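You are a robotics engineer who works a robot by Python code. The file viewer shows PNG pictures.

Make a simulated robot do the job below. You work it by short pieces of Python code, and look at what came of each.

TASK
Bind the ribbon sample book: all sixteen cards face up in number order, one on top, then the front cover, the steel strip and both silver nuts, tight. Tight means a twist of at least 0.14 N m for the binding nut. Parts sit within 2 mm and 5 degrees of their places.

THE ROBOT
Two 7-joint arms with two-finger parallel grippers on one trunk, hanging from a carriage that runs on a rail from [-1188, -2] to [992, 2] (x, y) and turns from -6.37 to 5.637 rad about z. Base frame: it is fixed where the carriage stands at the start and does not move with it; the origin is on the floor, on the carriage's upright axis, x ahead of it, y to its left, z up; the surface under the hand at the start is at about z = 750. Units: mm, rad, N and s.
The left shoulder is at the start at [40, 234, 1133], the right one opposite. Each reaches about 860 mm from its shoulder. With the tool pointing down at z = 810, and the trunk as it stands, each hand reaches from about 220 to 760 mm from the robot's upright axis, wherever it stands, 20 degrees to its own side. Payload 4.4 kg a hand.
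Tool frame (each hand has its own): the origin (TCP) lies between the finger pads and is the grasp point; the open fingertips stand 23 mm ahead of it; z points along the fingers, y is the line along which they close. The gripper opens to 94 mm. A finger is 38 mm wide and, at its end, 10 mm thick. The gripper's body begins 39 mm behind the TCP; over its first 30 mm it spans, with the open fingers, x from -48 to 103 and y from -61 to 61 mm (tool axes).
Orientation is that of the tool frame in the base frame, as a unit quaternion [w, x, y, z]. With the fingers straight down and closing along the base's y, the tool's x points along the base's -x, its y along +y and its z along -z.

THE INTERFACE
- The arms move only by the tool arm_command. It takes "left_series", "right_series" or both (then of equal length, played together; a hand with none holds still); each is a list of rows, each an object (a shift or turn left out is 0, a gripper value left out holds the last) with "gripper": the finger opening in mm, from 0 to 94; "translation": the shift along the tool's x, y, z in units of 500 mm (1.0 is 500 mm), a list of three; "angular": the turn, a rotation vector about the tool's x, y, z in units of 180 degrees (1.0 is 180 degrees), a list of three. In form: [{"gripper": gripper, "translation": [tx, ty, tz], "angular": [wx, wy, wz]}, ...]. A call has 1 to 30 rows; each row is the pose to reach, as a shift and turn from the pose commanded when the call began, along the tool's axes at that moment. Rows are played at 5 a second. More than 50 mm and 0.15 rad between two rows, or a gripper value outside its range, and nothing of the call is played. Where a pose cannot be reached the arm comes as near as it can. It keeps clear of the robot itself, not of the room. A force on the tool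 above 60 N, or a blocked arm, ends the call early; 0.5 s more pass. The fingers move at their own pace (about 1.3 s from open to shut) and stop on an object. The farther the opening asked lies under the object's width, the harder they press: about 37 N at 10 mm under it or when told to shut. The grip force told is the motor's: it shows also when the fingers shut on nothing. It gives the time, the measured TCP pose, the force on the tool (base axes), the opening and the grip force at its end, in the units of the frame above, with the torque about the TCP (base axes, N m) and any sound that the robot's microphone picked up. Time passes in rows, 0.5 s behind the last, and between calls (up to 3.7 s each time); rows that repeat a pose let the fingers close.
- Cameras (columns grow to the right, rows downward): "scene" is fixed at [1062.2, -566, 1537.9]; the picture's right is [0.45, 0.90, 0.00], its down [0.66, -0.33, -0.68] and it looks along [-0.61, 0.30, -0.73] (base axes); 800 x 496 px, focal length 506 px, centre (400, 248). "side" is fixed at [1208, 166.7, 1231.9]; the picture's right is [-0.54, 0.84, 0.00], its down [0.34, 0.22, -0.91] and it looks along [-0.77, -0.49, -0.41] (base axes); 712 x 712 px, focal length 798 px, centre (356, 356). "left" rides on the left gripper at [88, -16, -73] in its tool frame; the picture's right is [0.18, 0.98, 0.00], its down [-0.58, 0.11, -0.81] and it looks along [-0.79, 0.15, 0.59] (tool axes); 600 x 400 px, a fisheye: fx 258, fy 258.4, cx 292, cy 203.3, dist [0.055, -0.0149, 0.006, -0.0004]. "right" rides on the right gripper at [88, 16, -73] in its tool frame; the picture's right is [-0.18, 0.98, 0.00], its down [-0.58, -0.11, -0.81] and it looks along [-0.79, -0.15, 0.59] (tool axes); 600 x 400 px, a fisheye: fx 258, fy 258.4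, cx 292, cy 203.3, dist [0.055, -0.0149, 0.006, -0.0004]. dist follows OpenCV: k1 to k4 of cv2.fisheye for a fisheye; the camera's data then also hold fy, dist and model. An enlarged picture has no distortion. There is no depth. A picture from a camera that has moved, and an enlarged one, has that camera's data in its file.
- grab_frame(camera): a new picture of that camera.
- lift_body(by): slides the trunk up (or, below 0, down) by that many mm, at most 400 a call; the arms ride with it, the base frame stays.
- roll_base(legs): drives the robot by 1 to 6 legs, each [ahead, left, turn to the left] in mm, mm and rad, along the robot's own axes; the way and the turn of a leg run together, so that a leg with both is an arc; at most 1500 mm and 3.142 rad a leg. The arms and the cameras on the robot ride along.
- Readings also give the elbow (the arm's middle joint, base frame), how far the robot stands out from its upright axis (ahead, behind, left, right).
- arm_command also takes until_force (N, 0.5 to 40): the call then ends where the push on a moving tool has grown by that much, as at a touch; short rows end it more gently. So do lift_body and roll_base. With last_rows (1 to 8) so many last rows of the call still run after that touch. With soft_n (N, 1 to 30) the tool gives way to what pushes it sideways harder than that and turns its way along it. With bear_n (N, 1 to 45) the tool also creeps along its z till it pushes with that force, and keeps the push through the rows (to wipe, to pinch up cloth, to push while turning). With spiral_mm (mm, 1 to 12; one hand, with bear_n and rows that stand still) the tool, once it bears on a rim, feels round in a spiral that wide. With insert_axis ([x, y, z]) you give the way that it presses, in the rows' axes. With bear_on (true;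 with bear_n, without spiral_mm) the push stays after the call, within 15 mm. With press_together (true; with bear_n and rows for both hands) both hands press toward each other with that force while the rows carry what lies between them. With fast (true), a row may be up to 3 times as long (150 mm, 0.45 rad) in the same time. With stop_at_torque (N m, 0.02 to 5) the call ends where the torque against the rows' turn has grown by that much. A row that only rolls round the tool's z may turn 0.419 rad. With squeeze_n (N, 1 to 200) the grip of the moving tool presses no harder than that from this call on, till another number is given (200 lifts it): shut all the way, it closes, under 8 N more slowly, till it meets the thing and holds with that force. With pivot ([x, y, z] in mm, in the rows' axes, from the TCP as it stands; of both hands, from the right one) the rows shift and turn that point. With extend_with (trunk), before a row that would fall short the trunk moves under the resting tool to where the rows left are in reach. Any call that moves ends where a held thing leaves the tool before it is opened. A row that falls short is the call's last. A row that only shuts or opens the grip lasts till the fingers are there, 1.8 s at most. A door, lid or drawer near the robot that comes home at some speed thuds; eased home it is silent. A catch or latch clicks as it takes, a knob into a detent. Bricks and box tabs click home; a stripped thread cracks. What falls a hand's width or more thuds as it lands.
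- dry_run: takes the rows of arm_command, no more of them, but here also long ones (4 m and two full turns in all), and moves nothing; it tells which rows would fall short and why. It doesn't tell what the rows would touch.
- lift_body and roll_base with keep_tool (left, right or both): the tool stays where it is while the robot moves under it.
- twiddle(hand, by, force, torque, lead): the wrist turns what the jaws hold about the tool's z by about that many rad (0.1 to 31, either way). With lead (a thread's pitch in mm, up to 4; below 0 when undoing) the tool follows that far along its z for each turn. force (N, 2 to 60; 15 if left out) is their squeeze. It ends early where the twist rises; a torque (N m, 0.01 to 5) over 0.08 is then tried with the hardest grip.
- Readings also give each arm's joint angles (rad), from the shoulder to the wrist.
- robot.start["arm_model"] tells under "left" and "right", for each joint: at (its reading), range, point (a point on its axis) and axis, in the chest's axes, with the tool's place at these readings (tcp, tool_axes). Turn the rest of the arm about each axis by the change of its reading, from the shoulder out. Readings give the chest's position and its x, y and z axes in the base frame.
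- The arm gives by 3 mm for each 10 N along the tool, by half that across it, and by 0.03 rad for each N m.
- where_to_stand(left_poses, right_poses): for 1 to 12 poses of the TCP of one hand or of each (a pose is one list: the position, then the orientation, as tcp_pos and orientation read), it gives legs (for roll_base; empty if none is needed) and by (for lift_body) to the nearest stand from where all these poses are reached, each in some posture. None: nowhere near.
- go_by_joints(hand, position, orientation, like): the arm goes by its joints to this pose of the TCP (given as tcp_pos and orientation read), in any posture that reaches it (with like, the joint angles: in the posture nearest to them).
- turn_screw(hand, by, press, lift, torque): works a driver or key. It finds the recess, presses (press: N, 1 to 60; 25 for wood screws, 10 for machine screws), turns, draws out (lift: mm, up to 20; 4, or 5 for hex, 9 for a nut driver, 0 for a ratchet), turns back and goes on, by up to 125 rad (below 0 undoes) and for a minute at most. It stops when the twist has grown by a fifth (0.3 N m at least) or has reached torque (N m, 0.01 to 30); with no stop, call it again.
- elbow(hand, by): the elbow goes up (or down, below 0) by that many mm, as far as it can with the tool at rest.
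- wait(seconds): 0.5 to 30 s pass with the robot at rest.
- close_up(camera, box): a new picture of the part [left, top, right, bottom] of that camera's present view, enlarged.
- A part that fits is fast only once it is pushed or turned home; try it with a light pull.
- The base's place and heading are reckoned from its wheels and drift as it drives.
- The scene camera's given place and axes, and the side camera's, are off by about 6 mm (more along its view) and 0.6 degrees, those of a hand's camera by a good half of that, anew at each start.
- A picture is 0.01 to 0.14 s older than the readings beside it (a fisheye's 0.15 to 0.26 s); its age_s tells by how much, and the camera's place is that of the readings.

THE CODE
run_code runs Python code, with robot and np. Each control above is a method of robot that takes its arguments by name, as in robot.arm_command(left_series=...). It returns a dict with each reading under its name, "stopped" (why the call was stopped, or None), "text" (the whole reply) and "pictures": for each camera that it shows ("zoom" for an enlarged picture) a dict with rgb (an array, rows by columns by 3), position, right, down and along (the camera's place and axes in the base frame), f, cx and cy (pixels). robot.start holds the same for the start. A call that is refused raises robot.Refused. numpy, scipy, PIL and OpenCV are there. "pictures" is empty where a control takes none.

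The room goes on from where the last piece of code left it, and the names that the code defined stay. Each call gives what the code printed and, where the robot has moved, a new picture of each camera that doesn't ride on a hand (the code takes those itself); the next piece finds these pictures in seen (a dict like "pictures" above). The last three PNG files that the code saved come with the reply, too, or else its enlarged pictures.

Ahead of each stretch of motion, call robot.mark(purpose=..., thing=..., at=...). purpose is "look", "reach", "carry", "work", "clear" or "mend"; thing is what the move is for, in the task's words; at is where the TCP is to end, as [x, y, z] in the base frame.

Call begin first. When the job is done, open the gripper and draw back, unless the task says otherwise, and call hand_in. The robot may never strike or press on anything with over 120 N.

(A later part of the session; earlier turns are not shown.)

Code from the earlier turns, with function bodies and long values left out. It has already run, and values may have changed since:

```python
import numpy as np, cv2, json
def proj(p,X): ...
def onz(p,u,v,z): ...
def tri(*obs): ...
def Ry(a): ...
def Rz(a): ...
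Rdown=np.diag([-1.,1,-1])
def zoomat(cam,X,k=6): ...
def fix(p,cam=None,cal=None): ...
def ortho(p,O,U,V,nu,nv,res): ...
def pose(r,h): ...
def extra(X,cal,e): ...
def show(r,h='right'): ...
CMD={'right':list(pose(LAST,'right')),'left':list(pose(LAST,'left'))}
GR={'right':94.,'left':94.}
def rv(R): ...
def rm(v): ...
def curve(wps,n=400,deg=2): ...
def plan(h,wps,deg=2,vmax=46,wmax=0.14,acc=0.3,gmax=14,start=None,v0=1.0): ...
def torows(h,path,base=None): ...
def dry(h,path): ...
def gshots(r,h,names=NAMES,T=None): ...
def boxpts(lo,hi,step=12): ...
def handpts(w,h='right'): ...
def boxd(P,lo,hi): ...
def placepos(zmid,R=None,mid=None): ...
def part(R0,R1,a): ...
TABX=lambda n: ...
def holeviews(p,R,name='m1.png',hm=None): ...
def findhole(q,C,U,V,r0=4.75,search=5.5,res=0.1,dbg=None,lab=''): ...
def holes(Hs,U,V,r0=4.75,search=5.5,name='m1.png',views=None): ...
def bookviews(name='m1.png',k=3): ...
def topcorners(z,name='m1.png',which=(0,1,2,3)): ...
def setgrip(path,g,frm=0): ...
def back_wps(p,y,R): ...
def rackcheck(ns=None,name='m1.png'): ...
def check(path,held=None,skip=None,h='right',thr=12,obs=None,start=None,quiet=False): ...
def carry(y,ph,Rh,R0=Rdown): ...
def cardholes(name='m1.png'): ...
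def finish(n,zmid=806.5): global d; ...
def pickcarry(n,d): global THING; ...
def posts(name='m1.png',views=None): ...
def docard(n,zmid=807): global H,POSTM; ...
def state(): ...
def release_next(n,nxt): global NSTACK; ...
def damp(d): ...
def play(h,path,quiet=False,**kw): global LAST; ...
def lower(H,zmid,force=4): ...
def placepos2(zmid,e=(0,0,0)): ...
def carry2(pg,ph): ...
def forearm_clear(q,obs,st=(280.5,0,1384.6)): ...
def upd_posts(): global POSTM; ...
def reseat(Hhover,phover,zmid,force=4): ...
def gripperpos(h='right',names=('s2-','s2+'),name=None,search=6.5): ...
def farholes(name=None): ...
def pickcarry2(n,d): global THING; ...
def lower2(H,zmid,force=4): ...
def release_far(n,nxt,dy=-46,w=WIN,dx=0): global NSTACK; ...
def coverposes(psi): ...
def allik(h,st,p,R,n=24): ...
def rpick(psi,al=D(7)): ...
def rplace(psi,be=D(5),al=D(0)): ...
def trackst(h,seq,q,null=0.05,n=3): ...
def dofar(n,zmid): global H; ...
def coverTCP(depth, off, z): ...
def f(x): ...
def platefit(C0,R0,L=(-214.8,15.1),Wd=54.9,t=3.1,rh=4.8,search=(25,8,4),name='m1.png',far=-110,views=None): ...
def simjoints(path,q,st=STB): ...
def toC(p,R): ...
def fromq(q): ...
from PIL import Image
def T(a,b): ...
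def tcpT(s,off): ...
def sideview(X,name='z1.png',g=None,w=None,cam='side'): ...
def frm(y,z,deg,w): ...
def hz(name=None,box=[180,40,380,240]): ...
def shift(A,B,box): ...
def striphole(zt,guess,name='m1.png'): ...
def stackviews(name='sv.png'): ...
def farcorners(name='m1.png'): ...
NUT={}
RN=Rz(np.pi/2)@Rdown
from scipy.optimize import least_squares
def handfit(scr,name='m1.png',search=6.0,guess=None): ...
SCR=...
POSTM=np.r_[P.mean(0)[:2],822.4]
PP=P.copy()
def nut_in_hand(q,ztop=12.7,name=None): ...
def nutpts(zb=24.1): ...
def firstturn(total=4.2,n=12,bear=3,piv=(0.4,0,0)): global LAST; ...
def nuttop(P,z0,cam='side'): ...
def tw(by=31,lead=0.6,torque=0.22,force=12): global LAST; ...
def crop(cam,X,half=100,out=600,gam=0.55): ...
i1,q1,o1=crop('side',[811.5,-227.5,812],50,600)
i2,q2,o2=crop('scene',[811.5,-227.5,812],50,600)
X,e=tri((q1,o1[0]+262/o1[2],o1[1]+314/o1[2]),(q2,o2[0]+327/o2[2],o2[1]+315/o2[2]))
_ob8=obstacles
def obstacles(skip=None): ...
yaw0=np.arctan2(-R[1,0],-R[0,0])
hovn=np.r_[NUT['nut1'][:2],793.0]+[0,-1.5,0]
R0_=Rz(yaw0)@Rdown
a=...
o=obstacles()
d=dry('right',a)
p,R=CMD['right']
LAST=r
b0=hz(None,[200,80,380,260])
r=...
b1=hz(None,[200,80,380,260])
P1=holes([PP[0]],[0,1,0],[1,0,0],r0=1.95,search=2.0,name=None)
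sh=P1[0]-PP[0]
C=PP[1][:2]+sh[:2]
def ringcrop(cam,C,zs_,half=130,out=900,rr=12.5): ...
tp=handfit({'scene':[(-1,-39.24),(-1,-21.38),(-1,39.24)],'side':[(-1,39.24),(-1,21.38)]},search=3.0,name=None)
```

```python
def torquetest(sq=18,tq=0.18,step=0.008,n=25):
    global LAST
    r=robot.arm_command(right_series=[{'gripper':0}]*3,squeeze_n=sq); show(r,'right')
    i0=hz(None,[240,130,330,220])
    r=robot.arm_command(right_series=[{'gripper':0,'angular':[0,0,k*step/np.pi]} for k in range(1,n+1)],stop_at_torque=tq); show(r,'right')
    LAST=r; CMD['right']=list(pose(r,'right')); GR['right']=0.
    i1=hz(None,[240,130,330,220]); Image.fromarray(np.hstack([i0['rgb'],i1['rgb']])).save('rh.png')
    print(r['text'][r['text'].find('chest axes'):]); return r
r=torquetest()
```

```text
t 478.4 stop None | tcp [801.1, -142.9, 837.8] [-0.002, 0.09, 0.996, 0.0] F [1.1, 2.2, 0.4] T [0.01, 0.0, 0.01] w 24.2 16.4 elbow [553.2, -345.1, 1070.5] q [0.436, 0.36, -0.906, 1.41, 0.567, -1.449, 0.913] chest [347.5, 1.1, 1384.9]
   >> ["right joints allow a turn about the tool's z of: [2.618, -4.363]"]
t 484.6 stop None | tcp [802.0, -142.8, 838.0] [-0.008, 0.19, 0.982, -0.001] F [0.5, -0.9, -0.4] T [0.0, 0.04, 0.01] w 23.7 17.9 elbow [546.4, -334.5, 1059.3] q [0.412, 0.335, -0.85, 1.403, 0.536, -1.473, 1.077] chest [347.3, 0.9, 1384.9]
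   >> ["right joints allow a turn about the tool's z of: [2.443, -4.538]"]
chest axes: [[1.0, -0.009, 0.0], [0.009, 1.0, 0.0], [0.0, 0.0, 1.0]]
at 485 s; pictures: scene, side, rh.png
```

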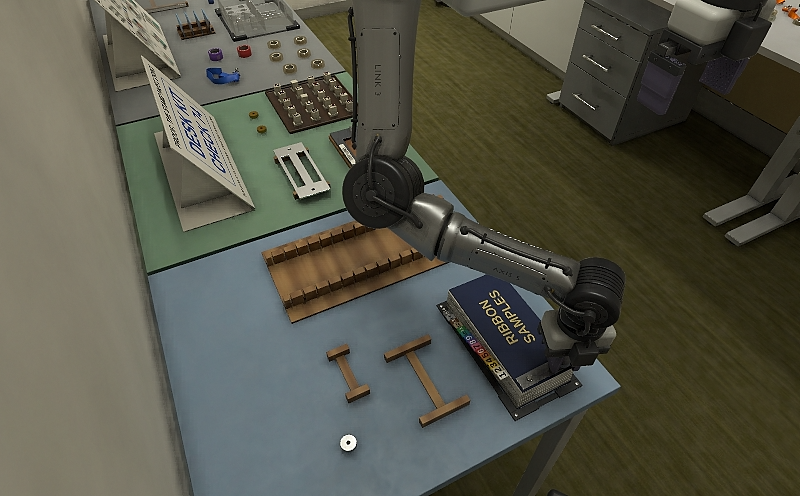

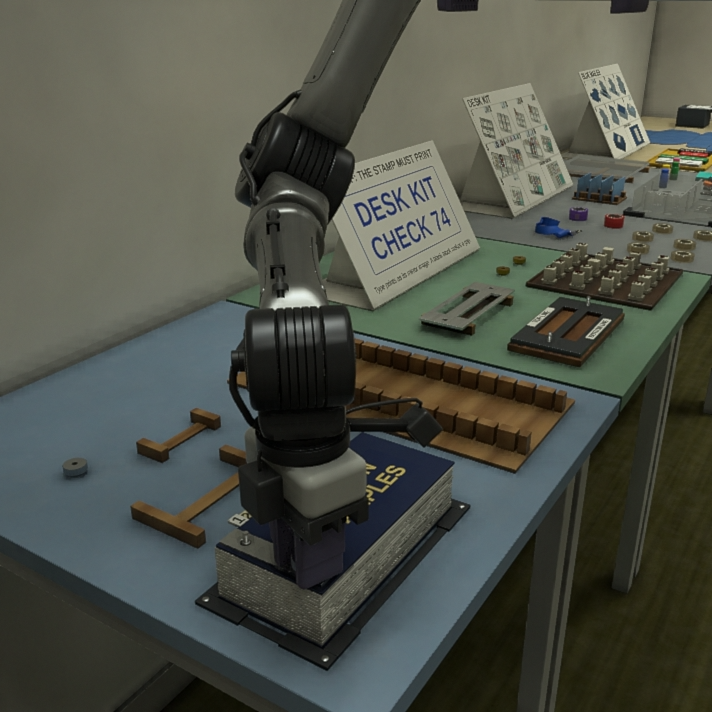

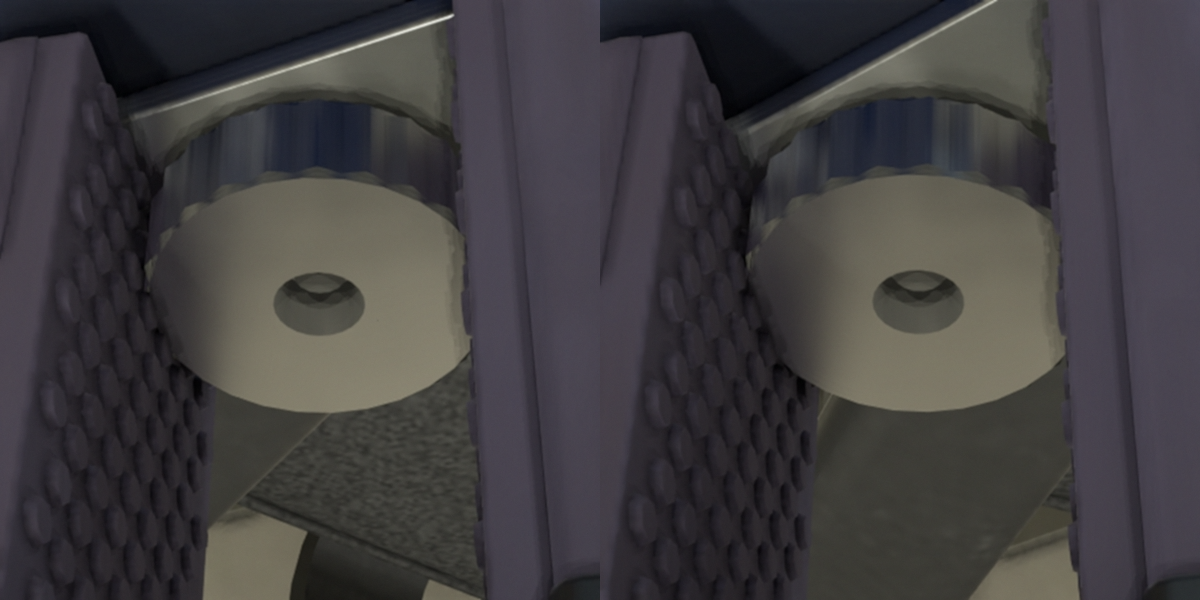

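```python
print(r['text'])
RH=np.array(Image.open('rh.png')); I0,I1=RH[:,:600],RH[:,600:]
g=lambda im:np.clip(255*(im/140.)**0.8,0,255).astype(np.uint8)
a0=cv2.resize(g(I0[80:260,130:480]),None,fx=3.4,fy=3.4,interpolation=cv2.INTER_CUBIC); a1=cv2.resize(g(I1[78:258,129:479]),None,fx=3.4,fy=3.4,interpolation=cv2.INTER_CUBIC)
Image.fromarray(np.vstack([a0,a1])).save('z1.png')
q=zoomat('scene',NUT['nut1']); im=ortho(fix(q),NUT['nut1'],[0,1,0],[1,0,0],601,601,0.05); Image.fromarray(np.asarray(im).astype(np.uint8)).save('z2.png')
```

```text
clock: 484.6
left_tcp_pos: [725.3, -18.2, 1245.0]
left_orientation: [0.0, 0.004, 1.0, 0.0]
left_wrist_force: [-0.6, 0.6, -0.2]
left_wrist_torque: [0.0, -0.01, 0.03]
left_gripper_width: 93.6
left_gripper_force: 0.1
left_joint angles: [1.237, 0.206, -1.162, 2.04, 1.412, -2.009, 1.731]
left_elbow: [743.5, 281.5, 1274.4]
right_tcp_pos: [802.0, -142.8, 838.0]
right_orientation: [-0.008, 0.19, 0.982, -0.001]
right_wrist_force: [0.5, -0.9, -0.4]
right_wrist_torque: [0.0, 0.04, 0.01]
right_gripper_width: 23.7
right_gripper_force: 17.9
right_joint angles: [0.412, 0.335, -0.85, 1.403, 0.536, -1.473, 1.077]
right_elbow: [546.4, -334.5, 1059.3]
right joints allow a turn about the tool's z of: [2.443, -4.538]
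trunk travel left (down, up): [-521.0, 249.0]
robot x, y, heading: [343.1, 1.1, -0.011]
stands out: [513.0, 94.0, 357.0, 419.0]
chest position: [347.3, 0.9, 1384.9]
chest axes: [[1.0, -0.009, 0.0], [0.009, 1.0, 0.0], [0.0, 0.0, 1.0]]
at 485 s; pictures: z1.png, z2.png
```

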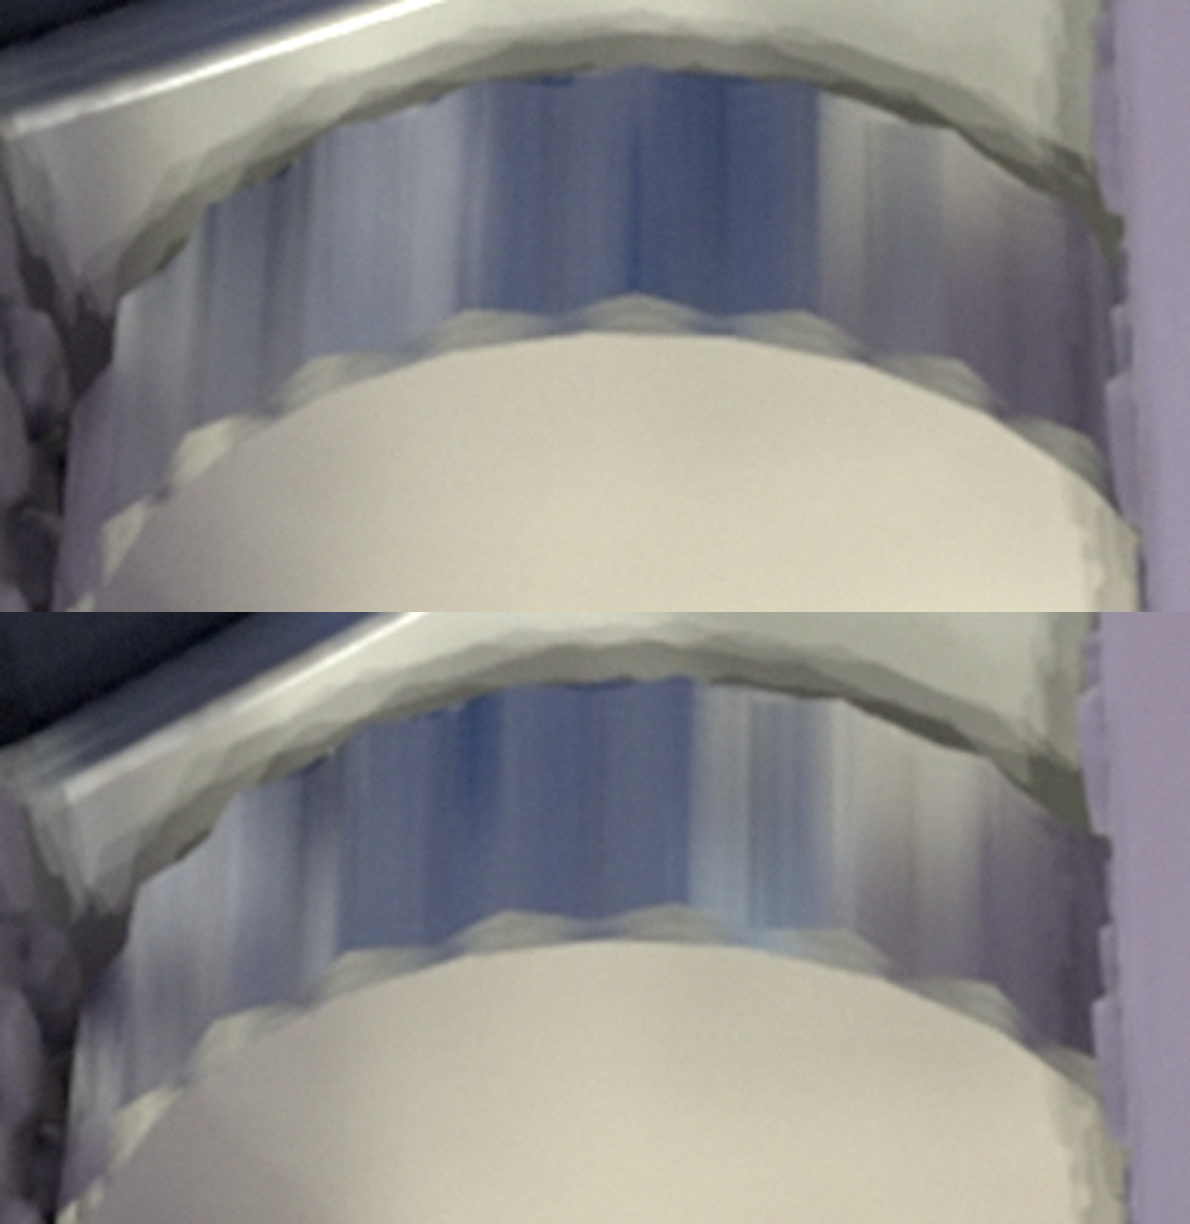

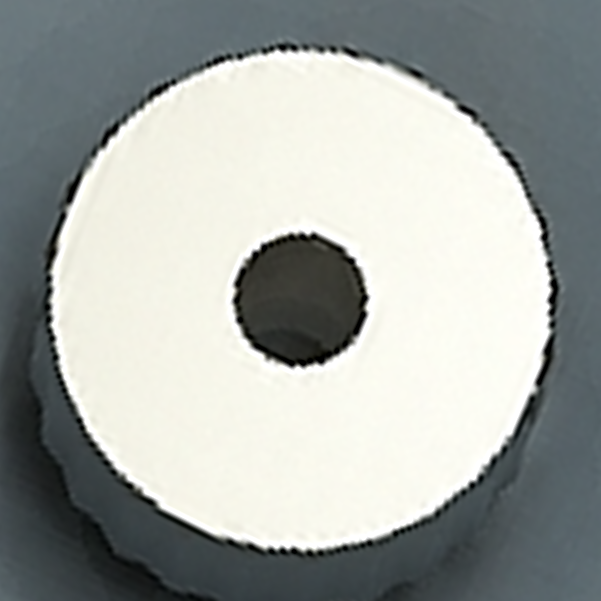

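```python
r=torquetest(sq=200,tq=0.22,step=0.025,n=20)
RH=np.array(Image.open('rh.png')); I0,I1=RH[:,:600],RH[:,600:]
a0=cv2.resize(g(I0[80:260,130:480]),None,fx=3.4,fy=3.4,interpolation=cv2.INTER_CUBIC); a1=cv2.resize(g(I1[80:260,130:480]),None,fx=3.4,fy=3.4,interpolation=cv2.INTER_CUBIC)
Image.fromarray(np.vstack([a0,a1])).save('z1.png')
```

```text
t 485.3 stop None | tcp [802.0, -142.8, 838.0] [-0.008, 0.19, 0.982, -0.001] F [-0.1, 1.0, 0.0] T [-0.01, 0.0, 0.0] w 23.4 35.8 elbow [546.4, -334.5, 1059.3] q [0.412, 0.335, -0.85, 1.403, 0.536, -1.473, 1.077] chest [347.3, 0.9, 1384.9]
   >> ["right joints allow a turn about the tool's z of: [2.443, -4.538]"]
t 486.8 stop stopped in row 5 (right hand): the torque grew by the amount asked; the commanded pose is now the measured one | tcp [801.0, -142.0, 836.8] [-0.004, 0.235, 0.972, -0.001] F [0.9, 2.6, 0.1] T [0.02, 0.06, 0.0] w 22.9 34.8 elbow [542.4, -336.0, 1058.5] q [0.394, 0.326, -0.824, 1.41, 0.511, -1.48, 1.161] chest [347.5, 1.1, 1384.9]
   >> ["right joints allow a turn about the tool's z of: [2.443, -4.712]", 'stopped in row 5 (right hand): the torque grew by the amount asked; the commanded pose is now the measured one']
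chest axes: [[1.0, -0.009, 0.0002], [0.009, 1.0, 0.0003], [-0.0002, -0.0003, 1.0]]
stopped in row 5 (right hand): the torque grew by the amount asked; the commanded pose is now the measured one
at 487 s; pictures: scene, side, rh.png, z1.png
```

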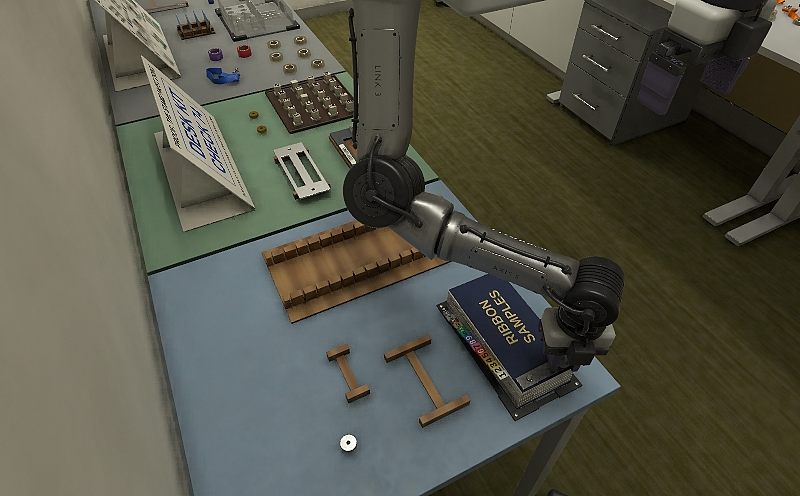

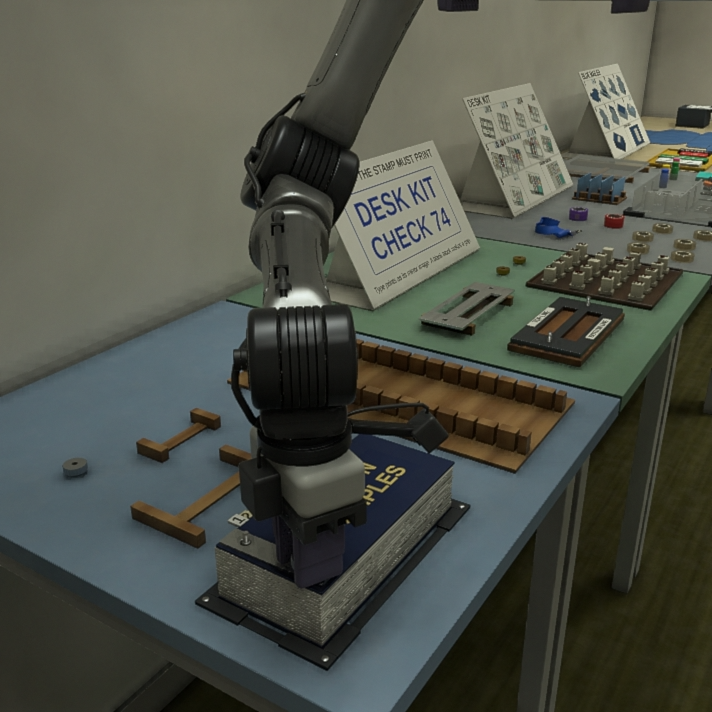

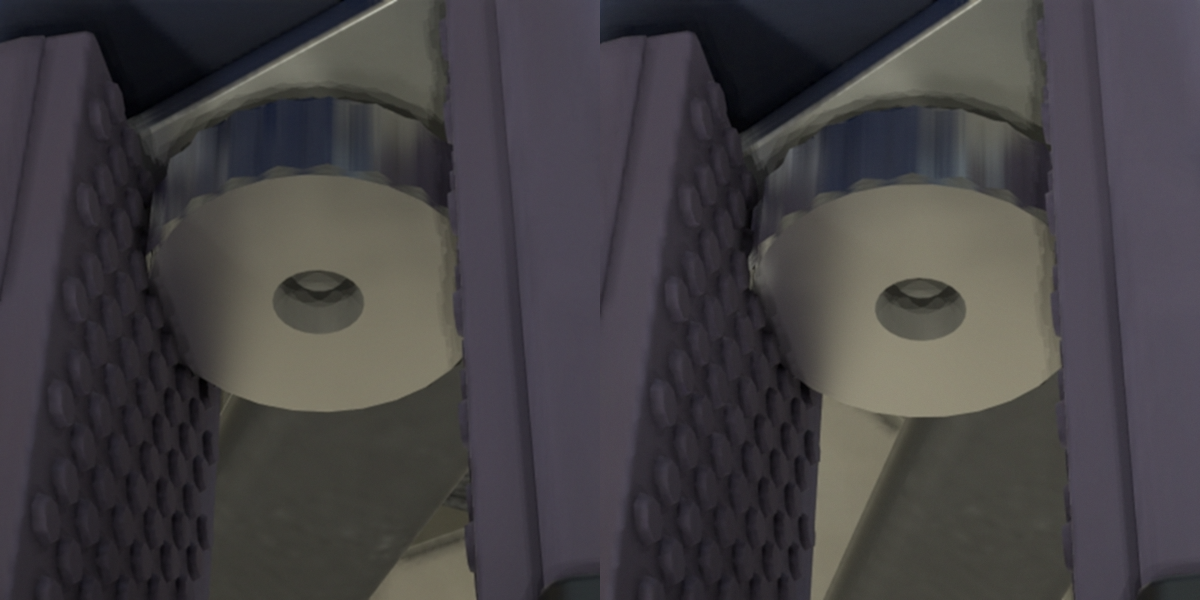

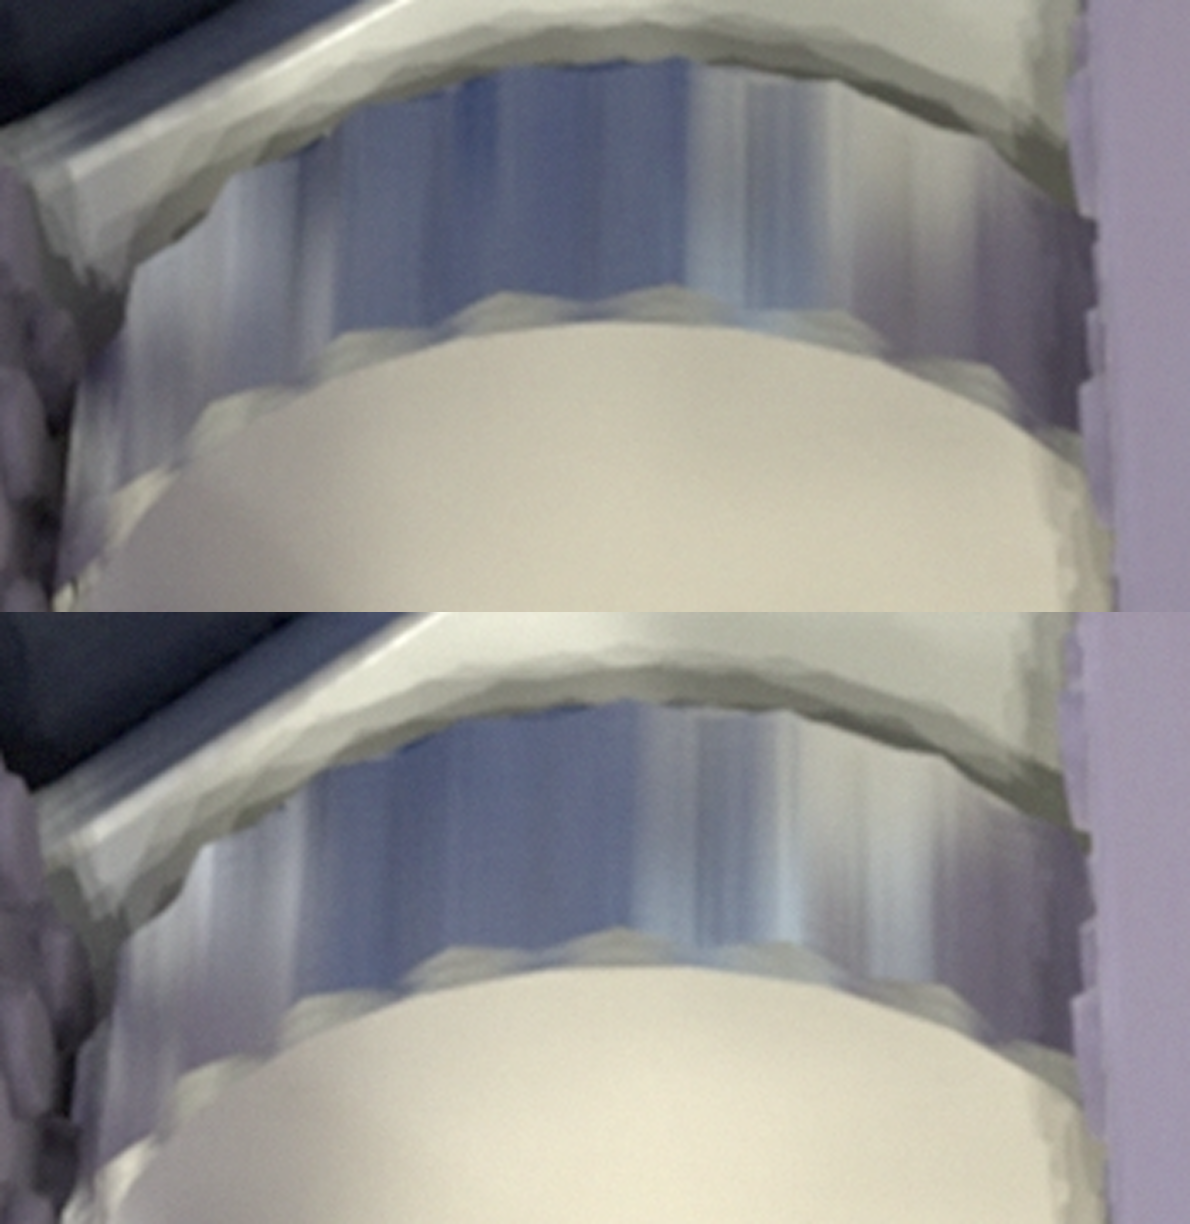

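```python
p,R=CMD['right']
yaw0=np.arctan2(-R[1,0],-R[0,0]); R0_=Rz(yaw0)@Rdown
a=plan('right',[(p+[0,0,30],R0_,38.,0.5),(p+[-6,-40,48],Rz(yaw0+0.2)@Rdown,38.),(hovn+[8,45,55],Rz(1.4)@Rdown,38.),(hovn+[0,0,22],RN,38.,0.6),(hovn,RN,38.,0.3)],start=(p,R,38.))
o=obstacles(); o.pop('nutA'); o.pop('post2')
res=check(a,obs=o,start=(p,R,38.)); d=dry('right',a); print(d)
if 'every row is in reach' in d and all(v[0]>2 for v in res.values()):
    robot.mark(purpose='clear',thing='silver nut',at=[float(x) for x in p+[0,0,25]])
    r=play('right',[(p,R,38.)])
    robot.mark(purpose='reach',thing='silver nut',at=[float(x) for x in np.r_[NUT['nut1'][:2],775.5]])
    r=play('right',a)
    tp=handfit(SCR,search=3.5); print('off',tp-NUT['nut1'])
    P1=holes([PP[0]],[0,1,0],[1,0,0],r0=1.95,search=2.0,name=None); NA=holes([np.r_[PP[1][:2],825.1]],[0,1,0],[1,0,0],r0=3.3,search=2.0,name=None)
    zs=sideview(np.r_[POSTM[:2],812.])
```

```text
rows 20 reach 528..620 {('fing', 'stack'): (7.5, 0), ('fing', 'strip'): (4.2, 0), ('fing', 'nut1'): (8.4, 19)}
every row is in reach
t 487.6 stop None | tcp [799.2, -142.5, 837.2] [-0.004, 0.236, 0.972, -0.001] F [-1.0, -0.4, -0.5] T [0.02, 0.0, 0.02] w 38.2 0.1 elbow [540.0, -333.1, 1057.2] q [0.393, 0.328, -0.824, 1.412, 0.511, -1.48, 1.161] chest [347.3, 0.9, 1384.9]
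   >> ["right joints allow a turn about the tool's z of: [2.443, -4.712]"]
   rows 1 meas-cmd [-1.8 -0.5  0.4] [-0.01 -0.   -1.94]
t 492.0 stop None | tcp [745.5, -504.0, 793.6] [0.0, 0.708, -0.707, -0.002] F [0.1, -0.8, 0.5] T [-0.01, 0.03, 0.03] w 38.2 0.0 elbow [493.4, -518.3, 1165.3] q [0.41, 0.925, -1.03, 1.147, 1.143, -0.913, -1.403] chest [347.3, 0.9, 1384.9]
   >> ["right joints allow a turn about the tool's z of: [5.934, -1.571]"]
   rows 20 meas-cmd [-1.37 -1.32  0.6 ] [2.83 2.83 1.41]
  true tcp [ 744.43 -506.03  792.87] true-cmd [-2.44 -3.35 -0.13] true-read [-1.07 -2.03 -0.73] res mm [ 0.46  3.99 -0.02  2.5  -0.66  0.04 -0.01  0.01  0.07 -0.05]
off [-2.44 -4.85 30.37]
  hole [ 801.   -208.01  822.37] gap 0.01 [1.96 0.05 1.99 0.02]
  hole [ 801.21 -144.11  825.42] gap 0.04 [3.34 0.03 3.33 0.02]
at 492 s; pictures: scene, side, m1.png, z1.png
```

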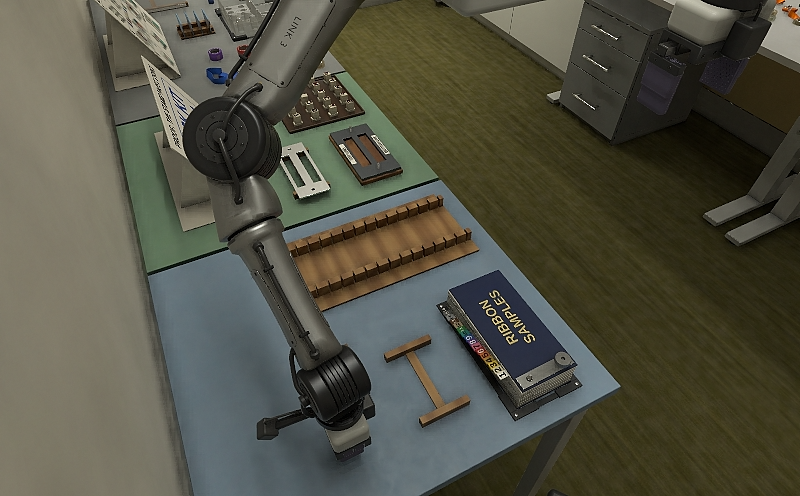

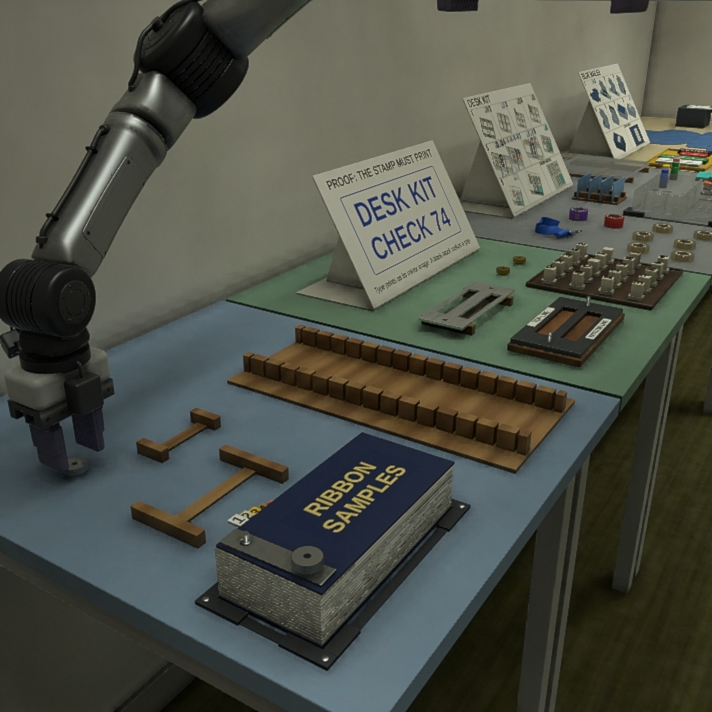

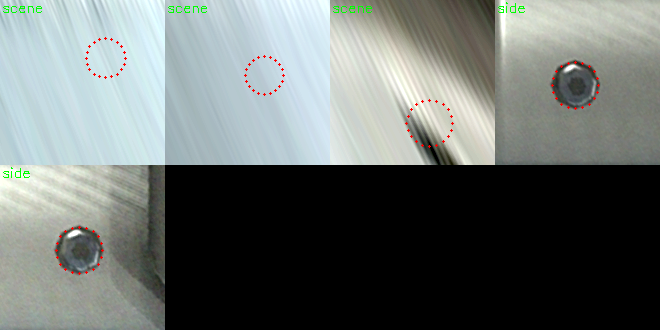

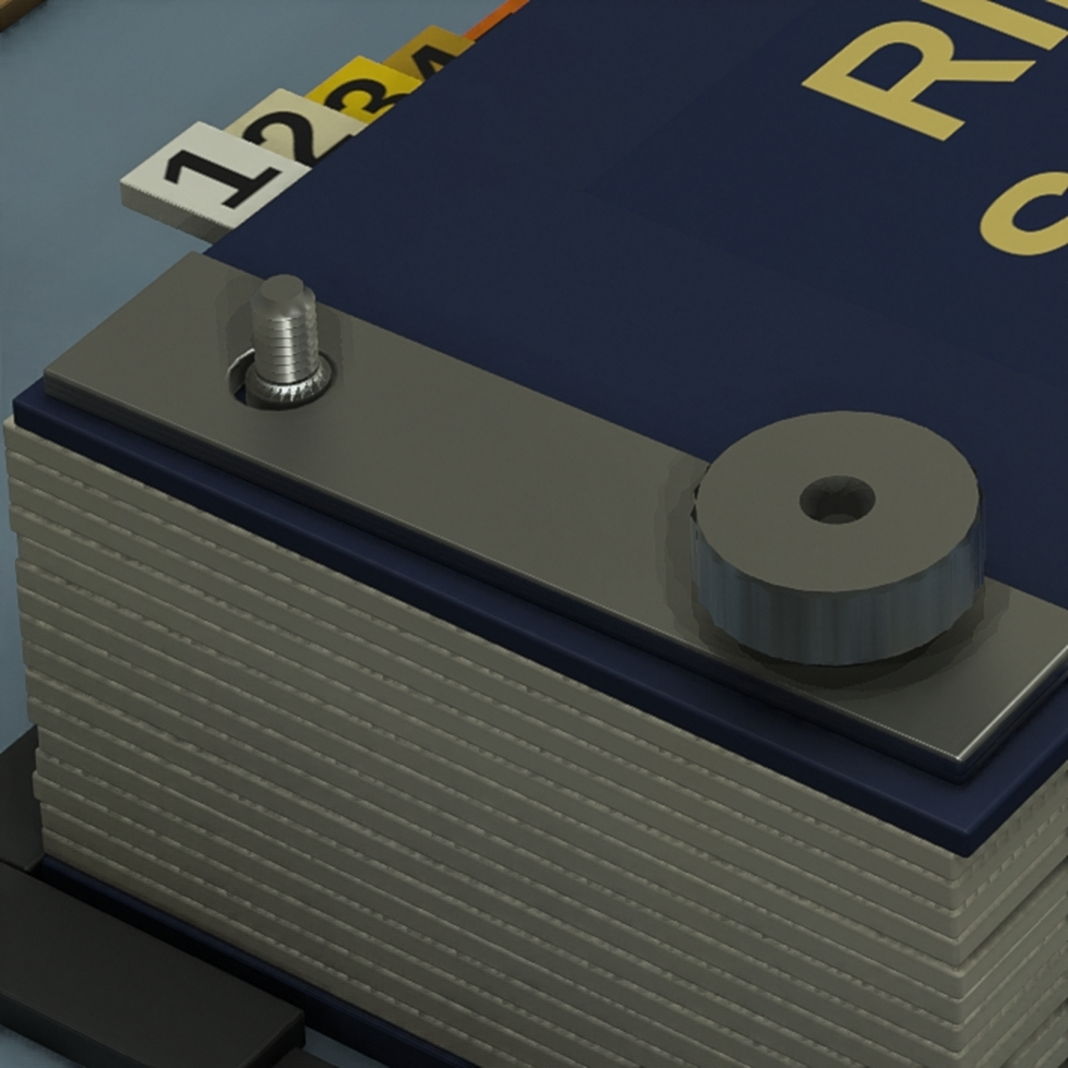

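```python
HB=[200,80,380,260]
def toolcam(q):
    # nominal mount, with the enlarged picture's own turn
    p,R=pose(LAST,'right'); t=dict(q)
    for k in('right','down','along'): t[k]=R.T@np.array(q[k])
    t['position']=np.array([88.,16,-73]); return t
nq=hz('rh.png',HB); TC=toolcam(nq)
TC['position']=TC['position']+np.array([0.5,0,12.68])-onz(TC,293.5,325,12.68); print(TC['position'])
def nutfit(N,name='m1.png'):
    """true TCP from side-camera screws and the nut's hole in the hand camera"""
    p,R=pose(LAST,'right'); p=p+np.array([-0.6,-1.4,0]); obs=[]; dbg=[]
    P=[np.array([-26.57,y,-48.39]) for y in(-39.24,-21.38)]; q=zoomat('side',p+R@np.mean(P,0))
    for t in P:
        uv,r_,e=findhole(q,p+R@t,R[:,1],R[:,2],2.25,3.5,dbg=dbg,lab='side'); obs.append((fix(q),uv,t))
    hq=hz('rh.png',HB); u0,v0=proj(TC,R.T@(N-p))[0]
    gi=cv2.GaussianBlur(cv2.cvtColor(hq['rgb'],cv2.COLOR_RGB2GRAY),(0,0),1.2)[int(v0)-32:int(v0)+32,int(u0)-40:int(u0)+40]
    _,m=cv2.threshold(gi,0,255,cv2.THRESH_BINARY_INV+cv2.THRESH_OTSU); cs,_=cv2.findContours(m,cv2.RETR_EXTERNAL,cv2.CHAIN_APPROX_NONE)
    cs=[c_ for c_ in cs if len(c_)>30]; c_=min(cs,key=lambda c_:np.linalg.norm(c_[:,0].mean(0)-[40,32])); el=cv2.fitEllipse(cv2.convexHull(c_))
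    uvh=np.array(el[0])+[int(u0)-40,int(v0)-32]+0.5; print('  hole px',uvh,'pred',u0,v0,'axes',el[1])
    def f(x): return np.concatenate([(proj(q,x+R@t)[0]-uv)*np.linalg.norm(x-q['position'])/q['f'] for q,uv,t in obs]+[(proj(TC,R.T@(N-x))[0]-uvh)/6.])
    s=least_squares(f,p); print('  true tcp',s.x,'true-cmd',s.x-CMD['right'][0],'tcp-nut',s.x-N,'res',np.round(s.fun,2)); return s.x
tp=nutfit(NUT['nut1'])
```

```text
[ 89.99  19.11 -73.  ]
  hole px [285.71 256.73] pred 288.5643059993861 268.60204530489864 axes (27.689172744750977, 37.69038391113281)
  true tcp [ 745.66 -503.76  794.27] true-cmd [-1.21 -1.08  1.27] tcp-nut [-1.21 -2.58 31.76] res [ 0.24 -0.12  0.4  -0.2   0.87  0.33]
at 492 s; pictures: rh.png
```

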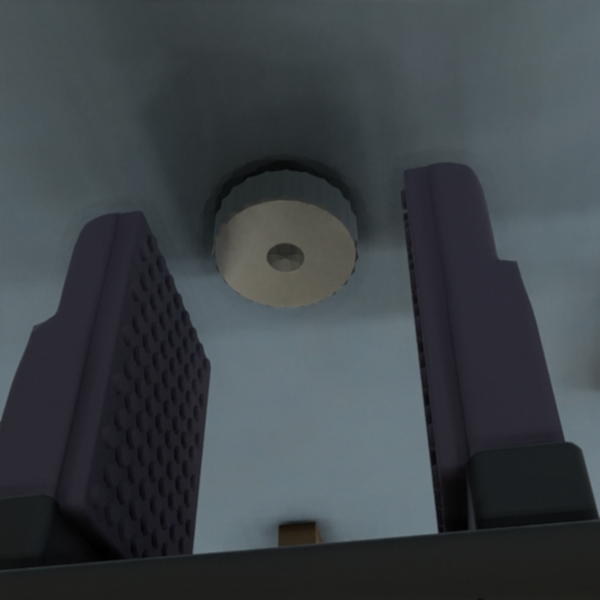

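```python
p,R=CMD['right']
t=np.array([p[0]+1.0,p[1]+2.2,774.6])
r=play('right',[(t+[-0.3,-0.6,13],R,36.),(t+[0,0,4],R,33.),(t,R,33.),(t,R,33.)],until_force=3)
tp=nutfit(NUT['nut1'])
```

```text
t 493.4 stop None | tcp [747.8, -501.6, 774.2] [0.001, 0.708, -0.707, -0.001] F [0.3, 0.7, 0.2] T [0.0, 0.0, -0.02] w 32.9 0.0 elbow [501.4, -503.8, 1150.7] q [0.412, 0.876, -1.031, 1.065, 1.145, -0.888, -1.442] chest [347.3, 0.9, 1384.9]
   >> ["right joints allow a turn about the tool's z of: [5.76, -1.571]"]
   rows 4 meas-cmd [-0.07 -1.12 -0.4 ] [0.   2.83 1.41]
  hole px [294.02 329.69] pred 298.04649956965363 338.85397036097595 axes (27.768028259277344, 41.928829193115234)
  true tcp [ 747.05 -502.29  775.4 ] true-cmd [-0.82 -1.81  0.8 ] tcp-nut [ 0.18 -1.11 12.89] res [ 0.1  -0.02  0.21 -0.15  0.39  0.15]
at 493 s; pictures: scene, side, rh.png
```

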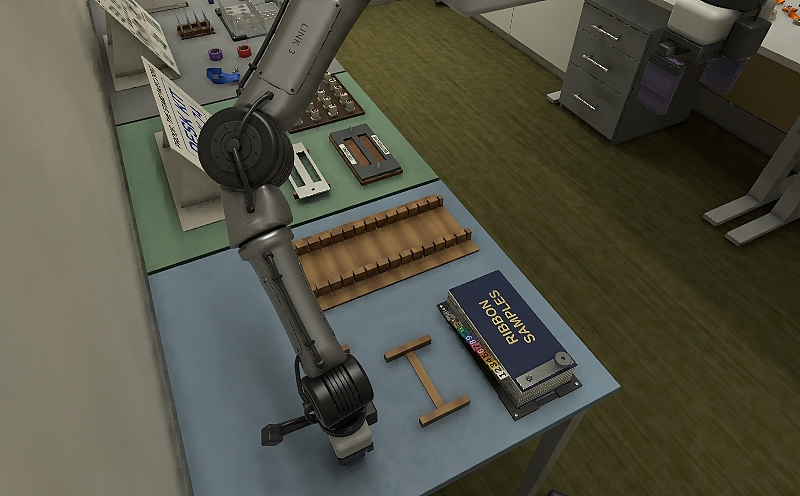

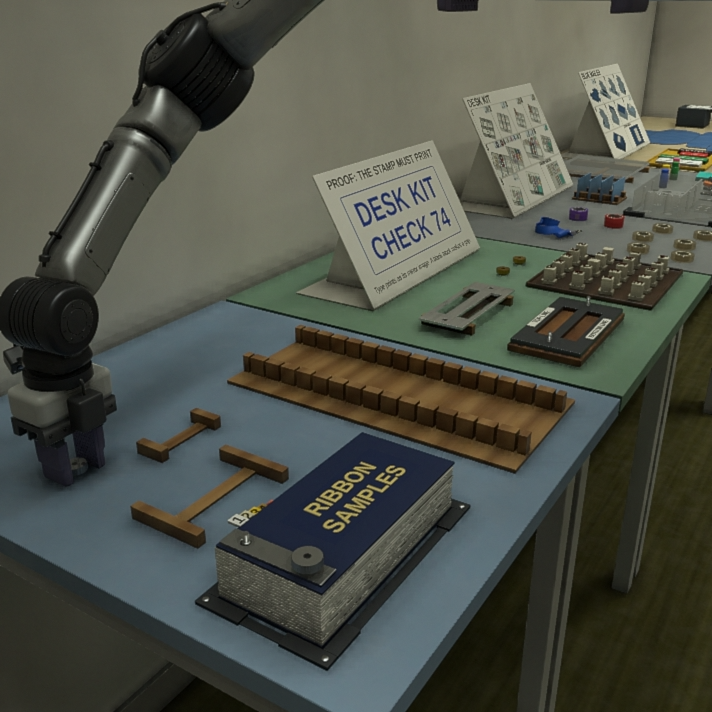

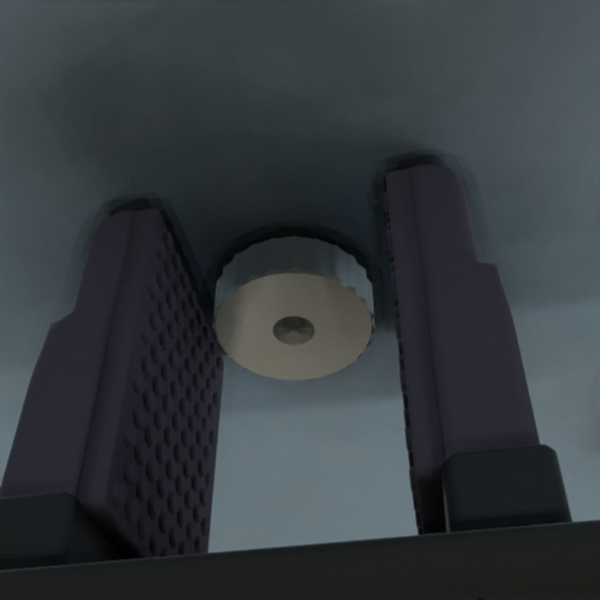

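```python
p,R=CMD['right']
t=p+[-0.1,1.2,0]
r=play('right',[(t,R,29.),(t,R,0.),(t,R,0.),(t,R,0.)],squeeze_n=12)
tp=nutfit(NUT['nut1']); OFFN=NUT['nut1']-tp; print(OFFN)
n0=hz(None,HB)
```

```text
t 495.2 stop None | tcp [747.8, -501.5, 774.8] [0.0, 0.708, -0.707, -0.001] F [0.8, -0.5, -0.6] T [0.01, 0.04, -0.03] w 23.4 10.8 elbow [501.4, -503.8, 1150.7] q [0.412, 0.876, -1.031, 1.066, 1.143, -0.888, -1.438] chest [347.3, 0.9, 1384.9]
   >> ["right joints allow a turn about the tool's z of: [5.76, -1.571]"]
   rows 4 meas-cmd [ 0.03 -2.22  0.2 ] [1.41 1.41 1.41]
  hole px [293.85 327.16] pred 298.0329217668561 335.6051561087711 axes (28.140228271484375, 42.615657806396484)
  true tcp [ 747.1  -501.59  775.31] true-cmd [-0.67 -2.31  0.71] tcp-nut [ 0.23 -0.41 12.8 ] res [ 0.07 -0.04  0.2  -0.11  0.34  0.13]
[ -0.23   0.41 -12.8 ]
at 495 s; pictures: scene, side, rh.png
```

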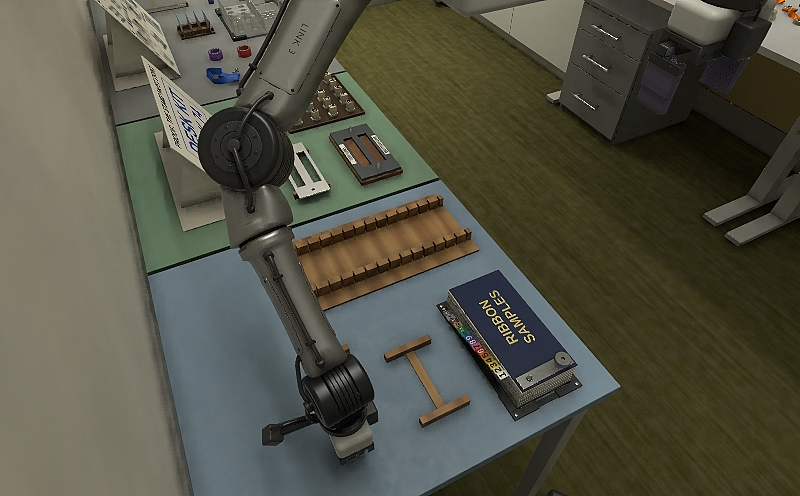

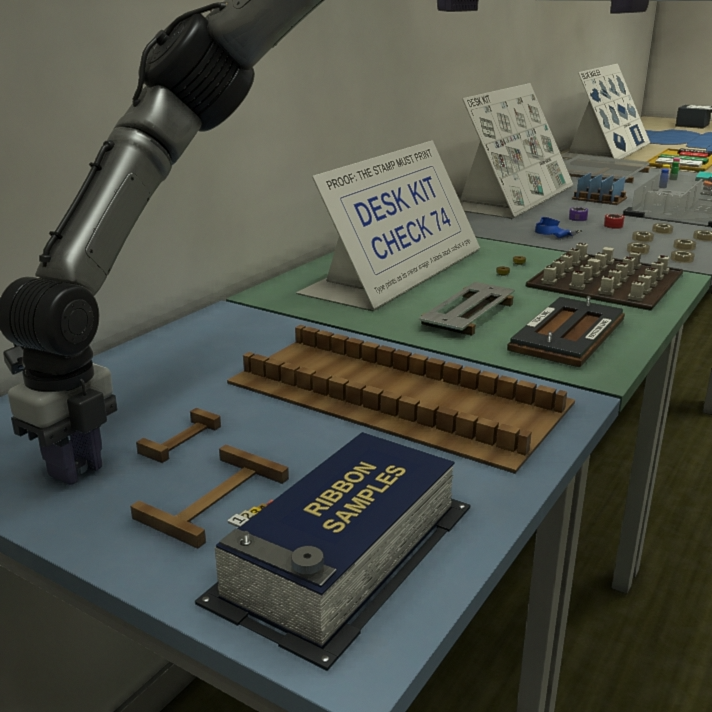

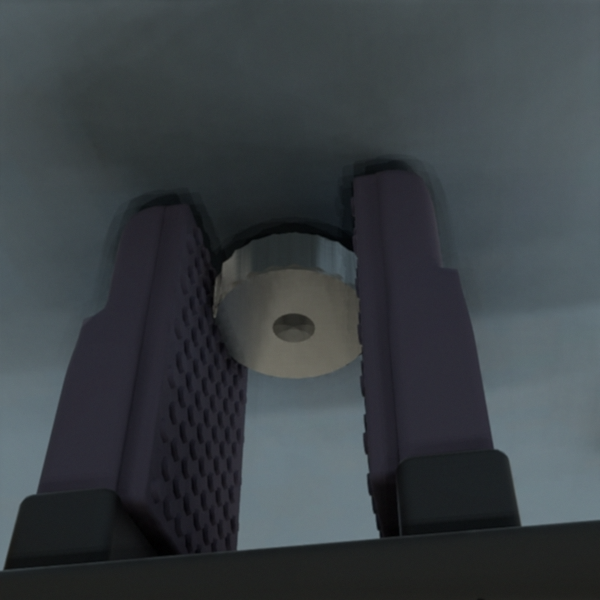

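```python
p,R=CMD['right']; PB=P1[0].copy(); print(PB)
hov=np.array([PB[0]+0.8,PB[1]-0.2-2.0,849.0])
c=plan('right',[(p+[0,0,45],RN,None,0.7),(np.array([758,-440,872.]),RN),(hov+[-4,-22,36],RN,None,0.8),(hov+[0,0,16],RN,None,0.4),(hov,RN,None,0.2)],acc=0.22)
o=obstacles(); o.pop('nut1')
res=check(c,nutpts(),obs=o); d=dry('right',c); print(d); print([np.round(x[0]).tolist() for x in c])
if 'every row is in reach' in d and all(v[0]>2.0 or k[1]=='table' for k,v in res.items()):
    robot.mark(purpose='carry',thing='silver nut',at=[float(PB[0]),float(PB[1]),842.])
    r=play('right',c)
    tp=handfit({'scene':[(1,-39.24),(1,-21.38)],'side':[(-1,-39.24),(-1,-21.38)]},search=3.5); print('nut bottom - post tip',tp+[0,0.2,-24.2]-PB)
    n1=hz('rh.png',HB)
```

```text
[ 801.   -208.01  822.37]
  rows 13 reach 528..628 {('fing', 'table'): (2.7, 0), ('held', 'table'): (1.6, 0), ('fing', 'post1'): (3.6, 12), ('held', 'post1'): (2.5, 12)}
every row is in reach
[[748.0, -499.0, 781.0], [748.0, -497.0, 797.0], [750.0, -489.0, 821.0], [753.0, -467.0, 848.0], [760.0, -431.0, 865.0], [768.0, -390.0, 873.0], [775.0, -349.0, 878.0], [783.0, -310.0, 880.0], [790.0, -272.0, 881.0], [797.0, -239.0, 880.0], [801.0, -217.0, 870.0], [802.0, -211.0, 855.0], [802.0, -210.0, 849.0]]
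t 498.2 stop None | tcp [799.9, -212.2, 850.4] [0.0, 0.708, -0.707, -0.001] F [-0.1, -0.4, -0.2] T [0.0, -0.03, 0.01] w 23.4 11.3 elbow [572.2, -417.5, 1113.0] q [0.571, 0.588, -1.136, 1.489, 0.791, -1.316, -0.763] chest [347.3, 1.0, 1384.5]
   >> ["right joints allow a turn about the tool's z of: [4.712, -2.443]"]
   rows 13 meas-cmd [-1.9  -1.99  1.4 ] [1.41 1.41 1.41]
  true tcp [ 800.85 -212.77  851.05] true-cmd [-0.95 -2.57  2.05] true-read [ 0.95 -0.57  0.65] res mm [ 0.08  0.58 -0.08  0.38  0.04 -0.    0.1  -0.13]
nut bottom - post tip [-0.15 -4.57  4.48]
at 498 s; pictures: scene, side, m1.png, rh.png
```

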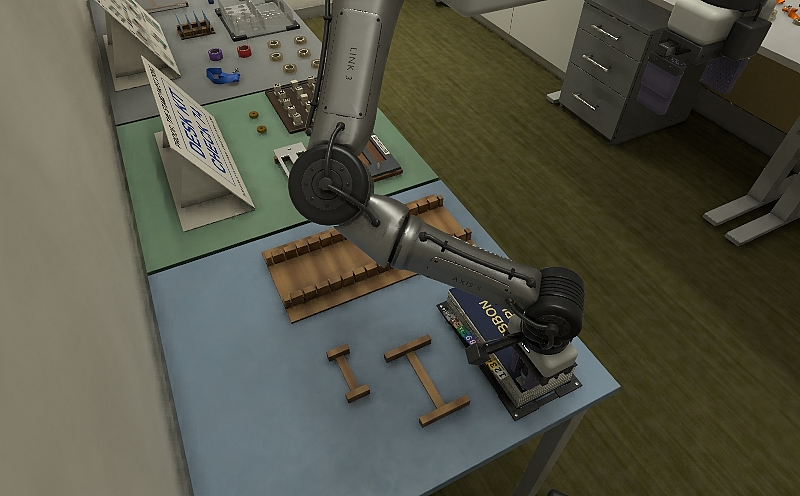

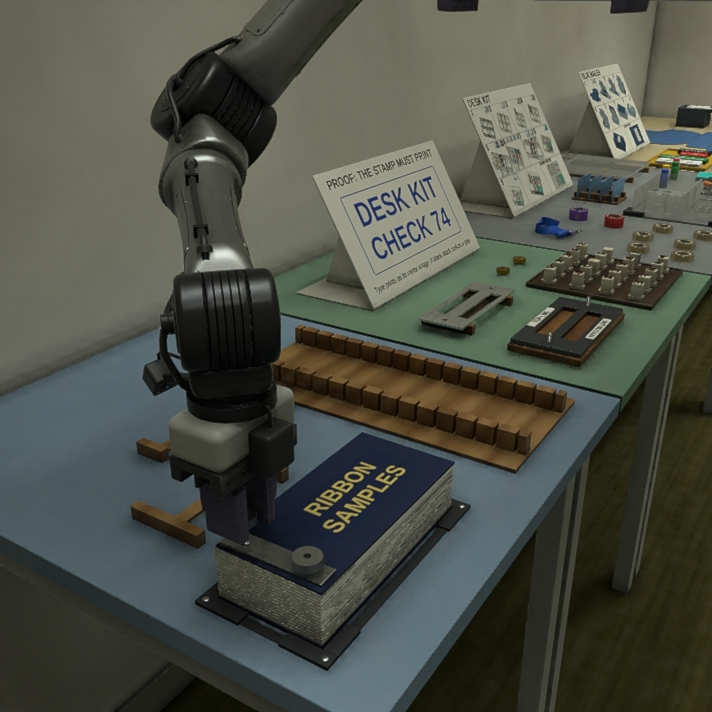

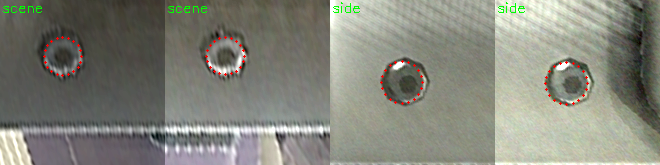

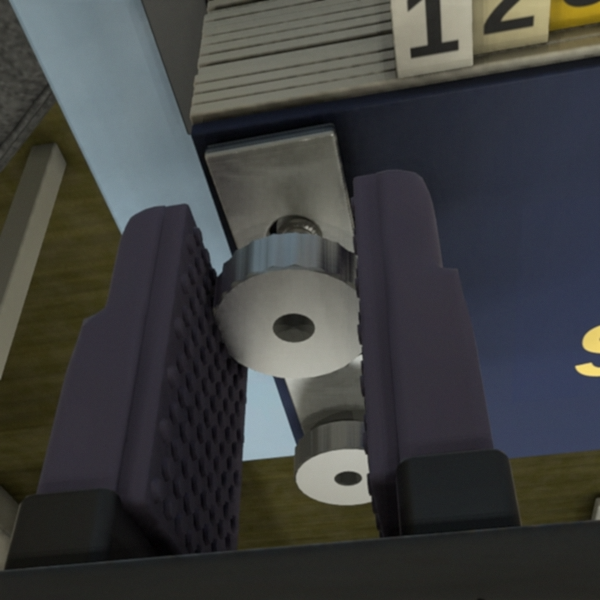

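```python
p,R=CMD['right']
t=p+[0.15,4.6,-2.0]
r=play('right',[(p+[0.1,3.0,-0.7],R,0.),(t,R,0.)])
S2={'scene':[(1,-39.24),(1,-21.38)],'side':[(-1,-39.24),(-1,-21.38)]}
tp=handfit(S2,search=3.5); eN=tp+[0,0.2,-24.2]-PB; print('nut bottom - post tip',eN)
n1=hz('rh.png',HB)
```

```text
t 499.1 stop None | tcp [801.7, -206.6, 847.6] [0.0, 0.708, -0.707, -0.001] F [0.1, 0.0, -0.5] T [0.01, 0.01, -0.01] w 23.4 11.4 elbow [573.0, -415.0, 1113.8] q [0.572, 0.576, -1.138, 1.477, 0.785, -1.314, -0.761] chest [347.3, 1.0, 1384.5]
   >> ["right joints allow a turn about the tool's z of: [4.712, -2.443]"]
   rows 2 meas-cmd [-0.25 -0.99  0.6 ] [1.41 1.41 1.41]
  true tcp [ 801.5  -208.08  848.37] true-cmd [-0.45 -2.47  1.37] true-read [-0.2  -1.48  0.77] res mm [ 0.06  0.15 -0.07  0.05  0.68 -0.1   0.6  -0.01]
nut bottom - post tip [0.5  0.13 1.8 ]
at 499 s; pictures: scene, side, m1.png, rh.png
```

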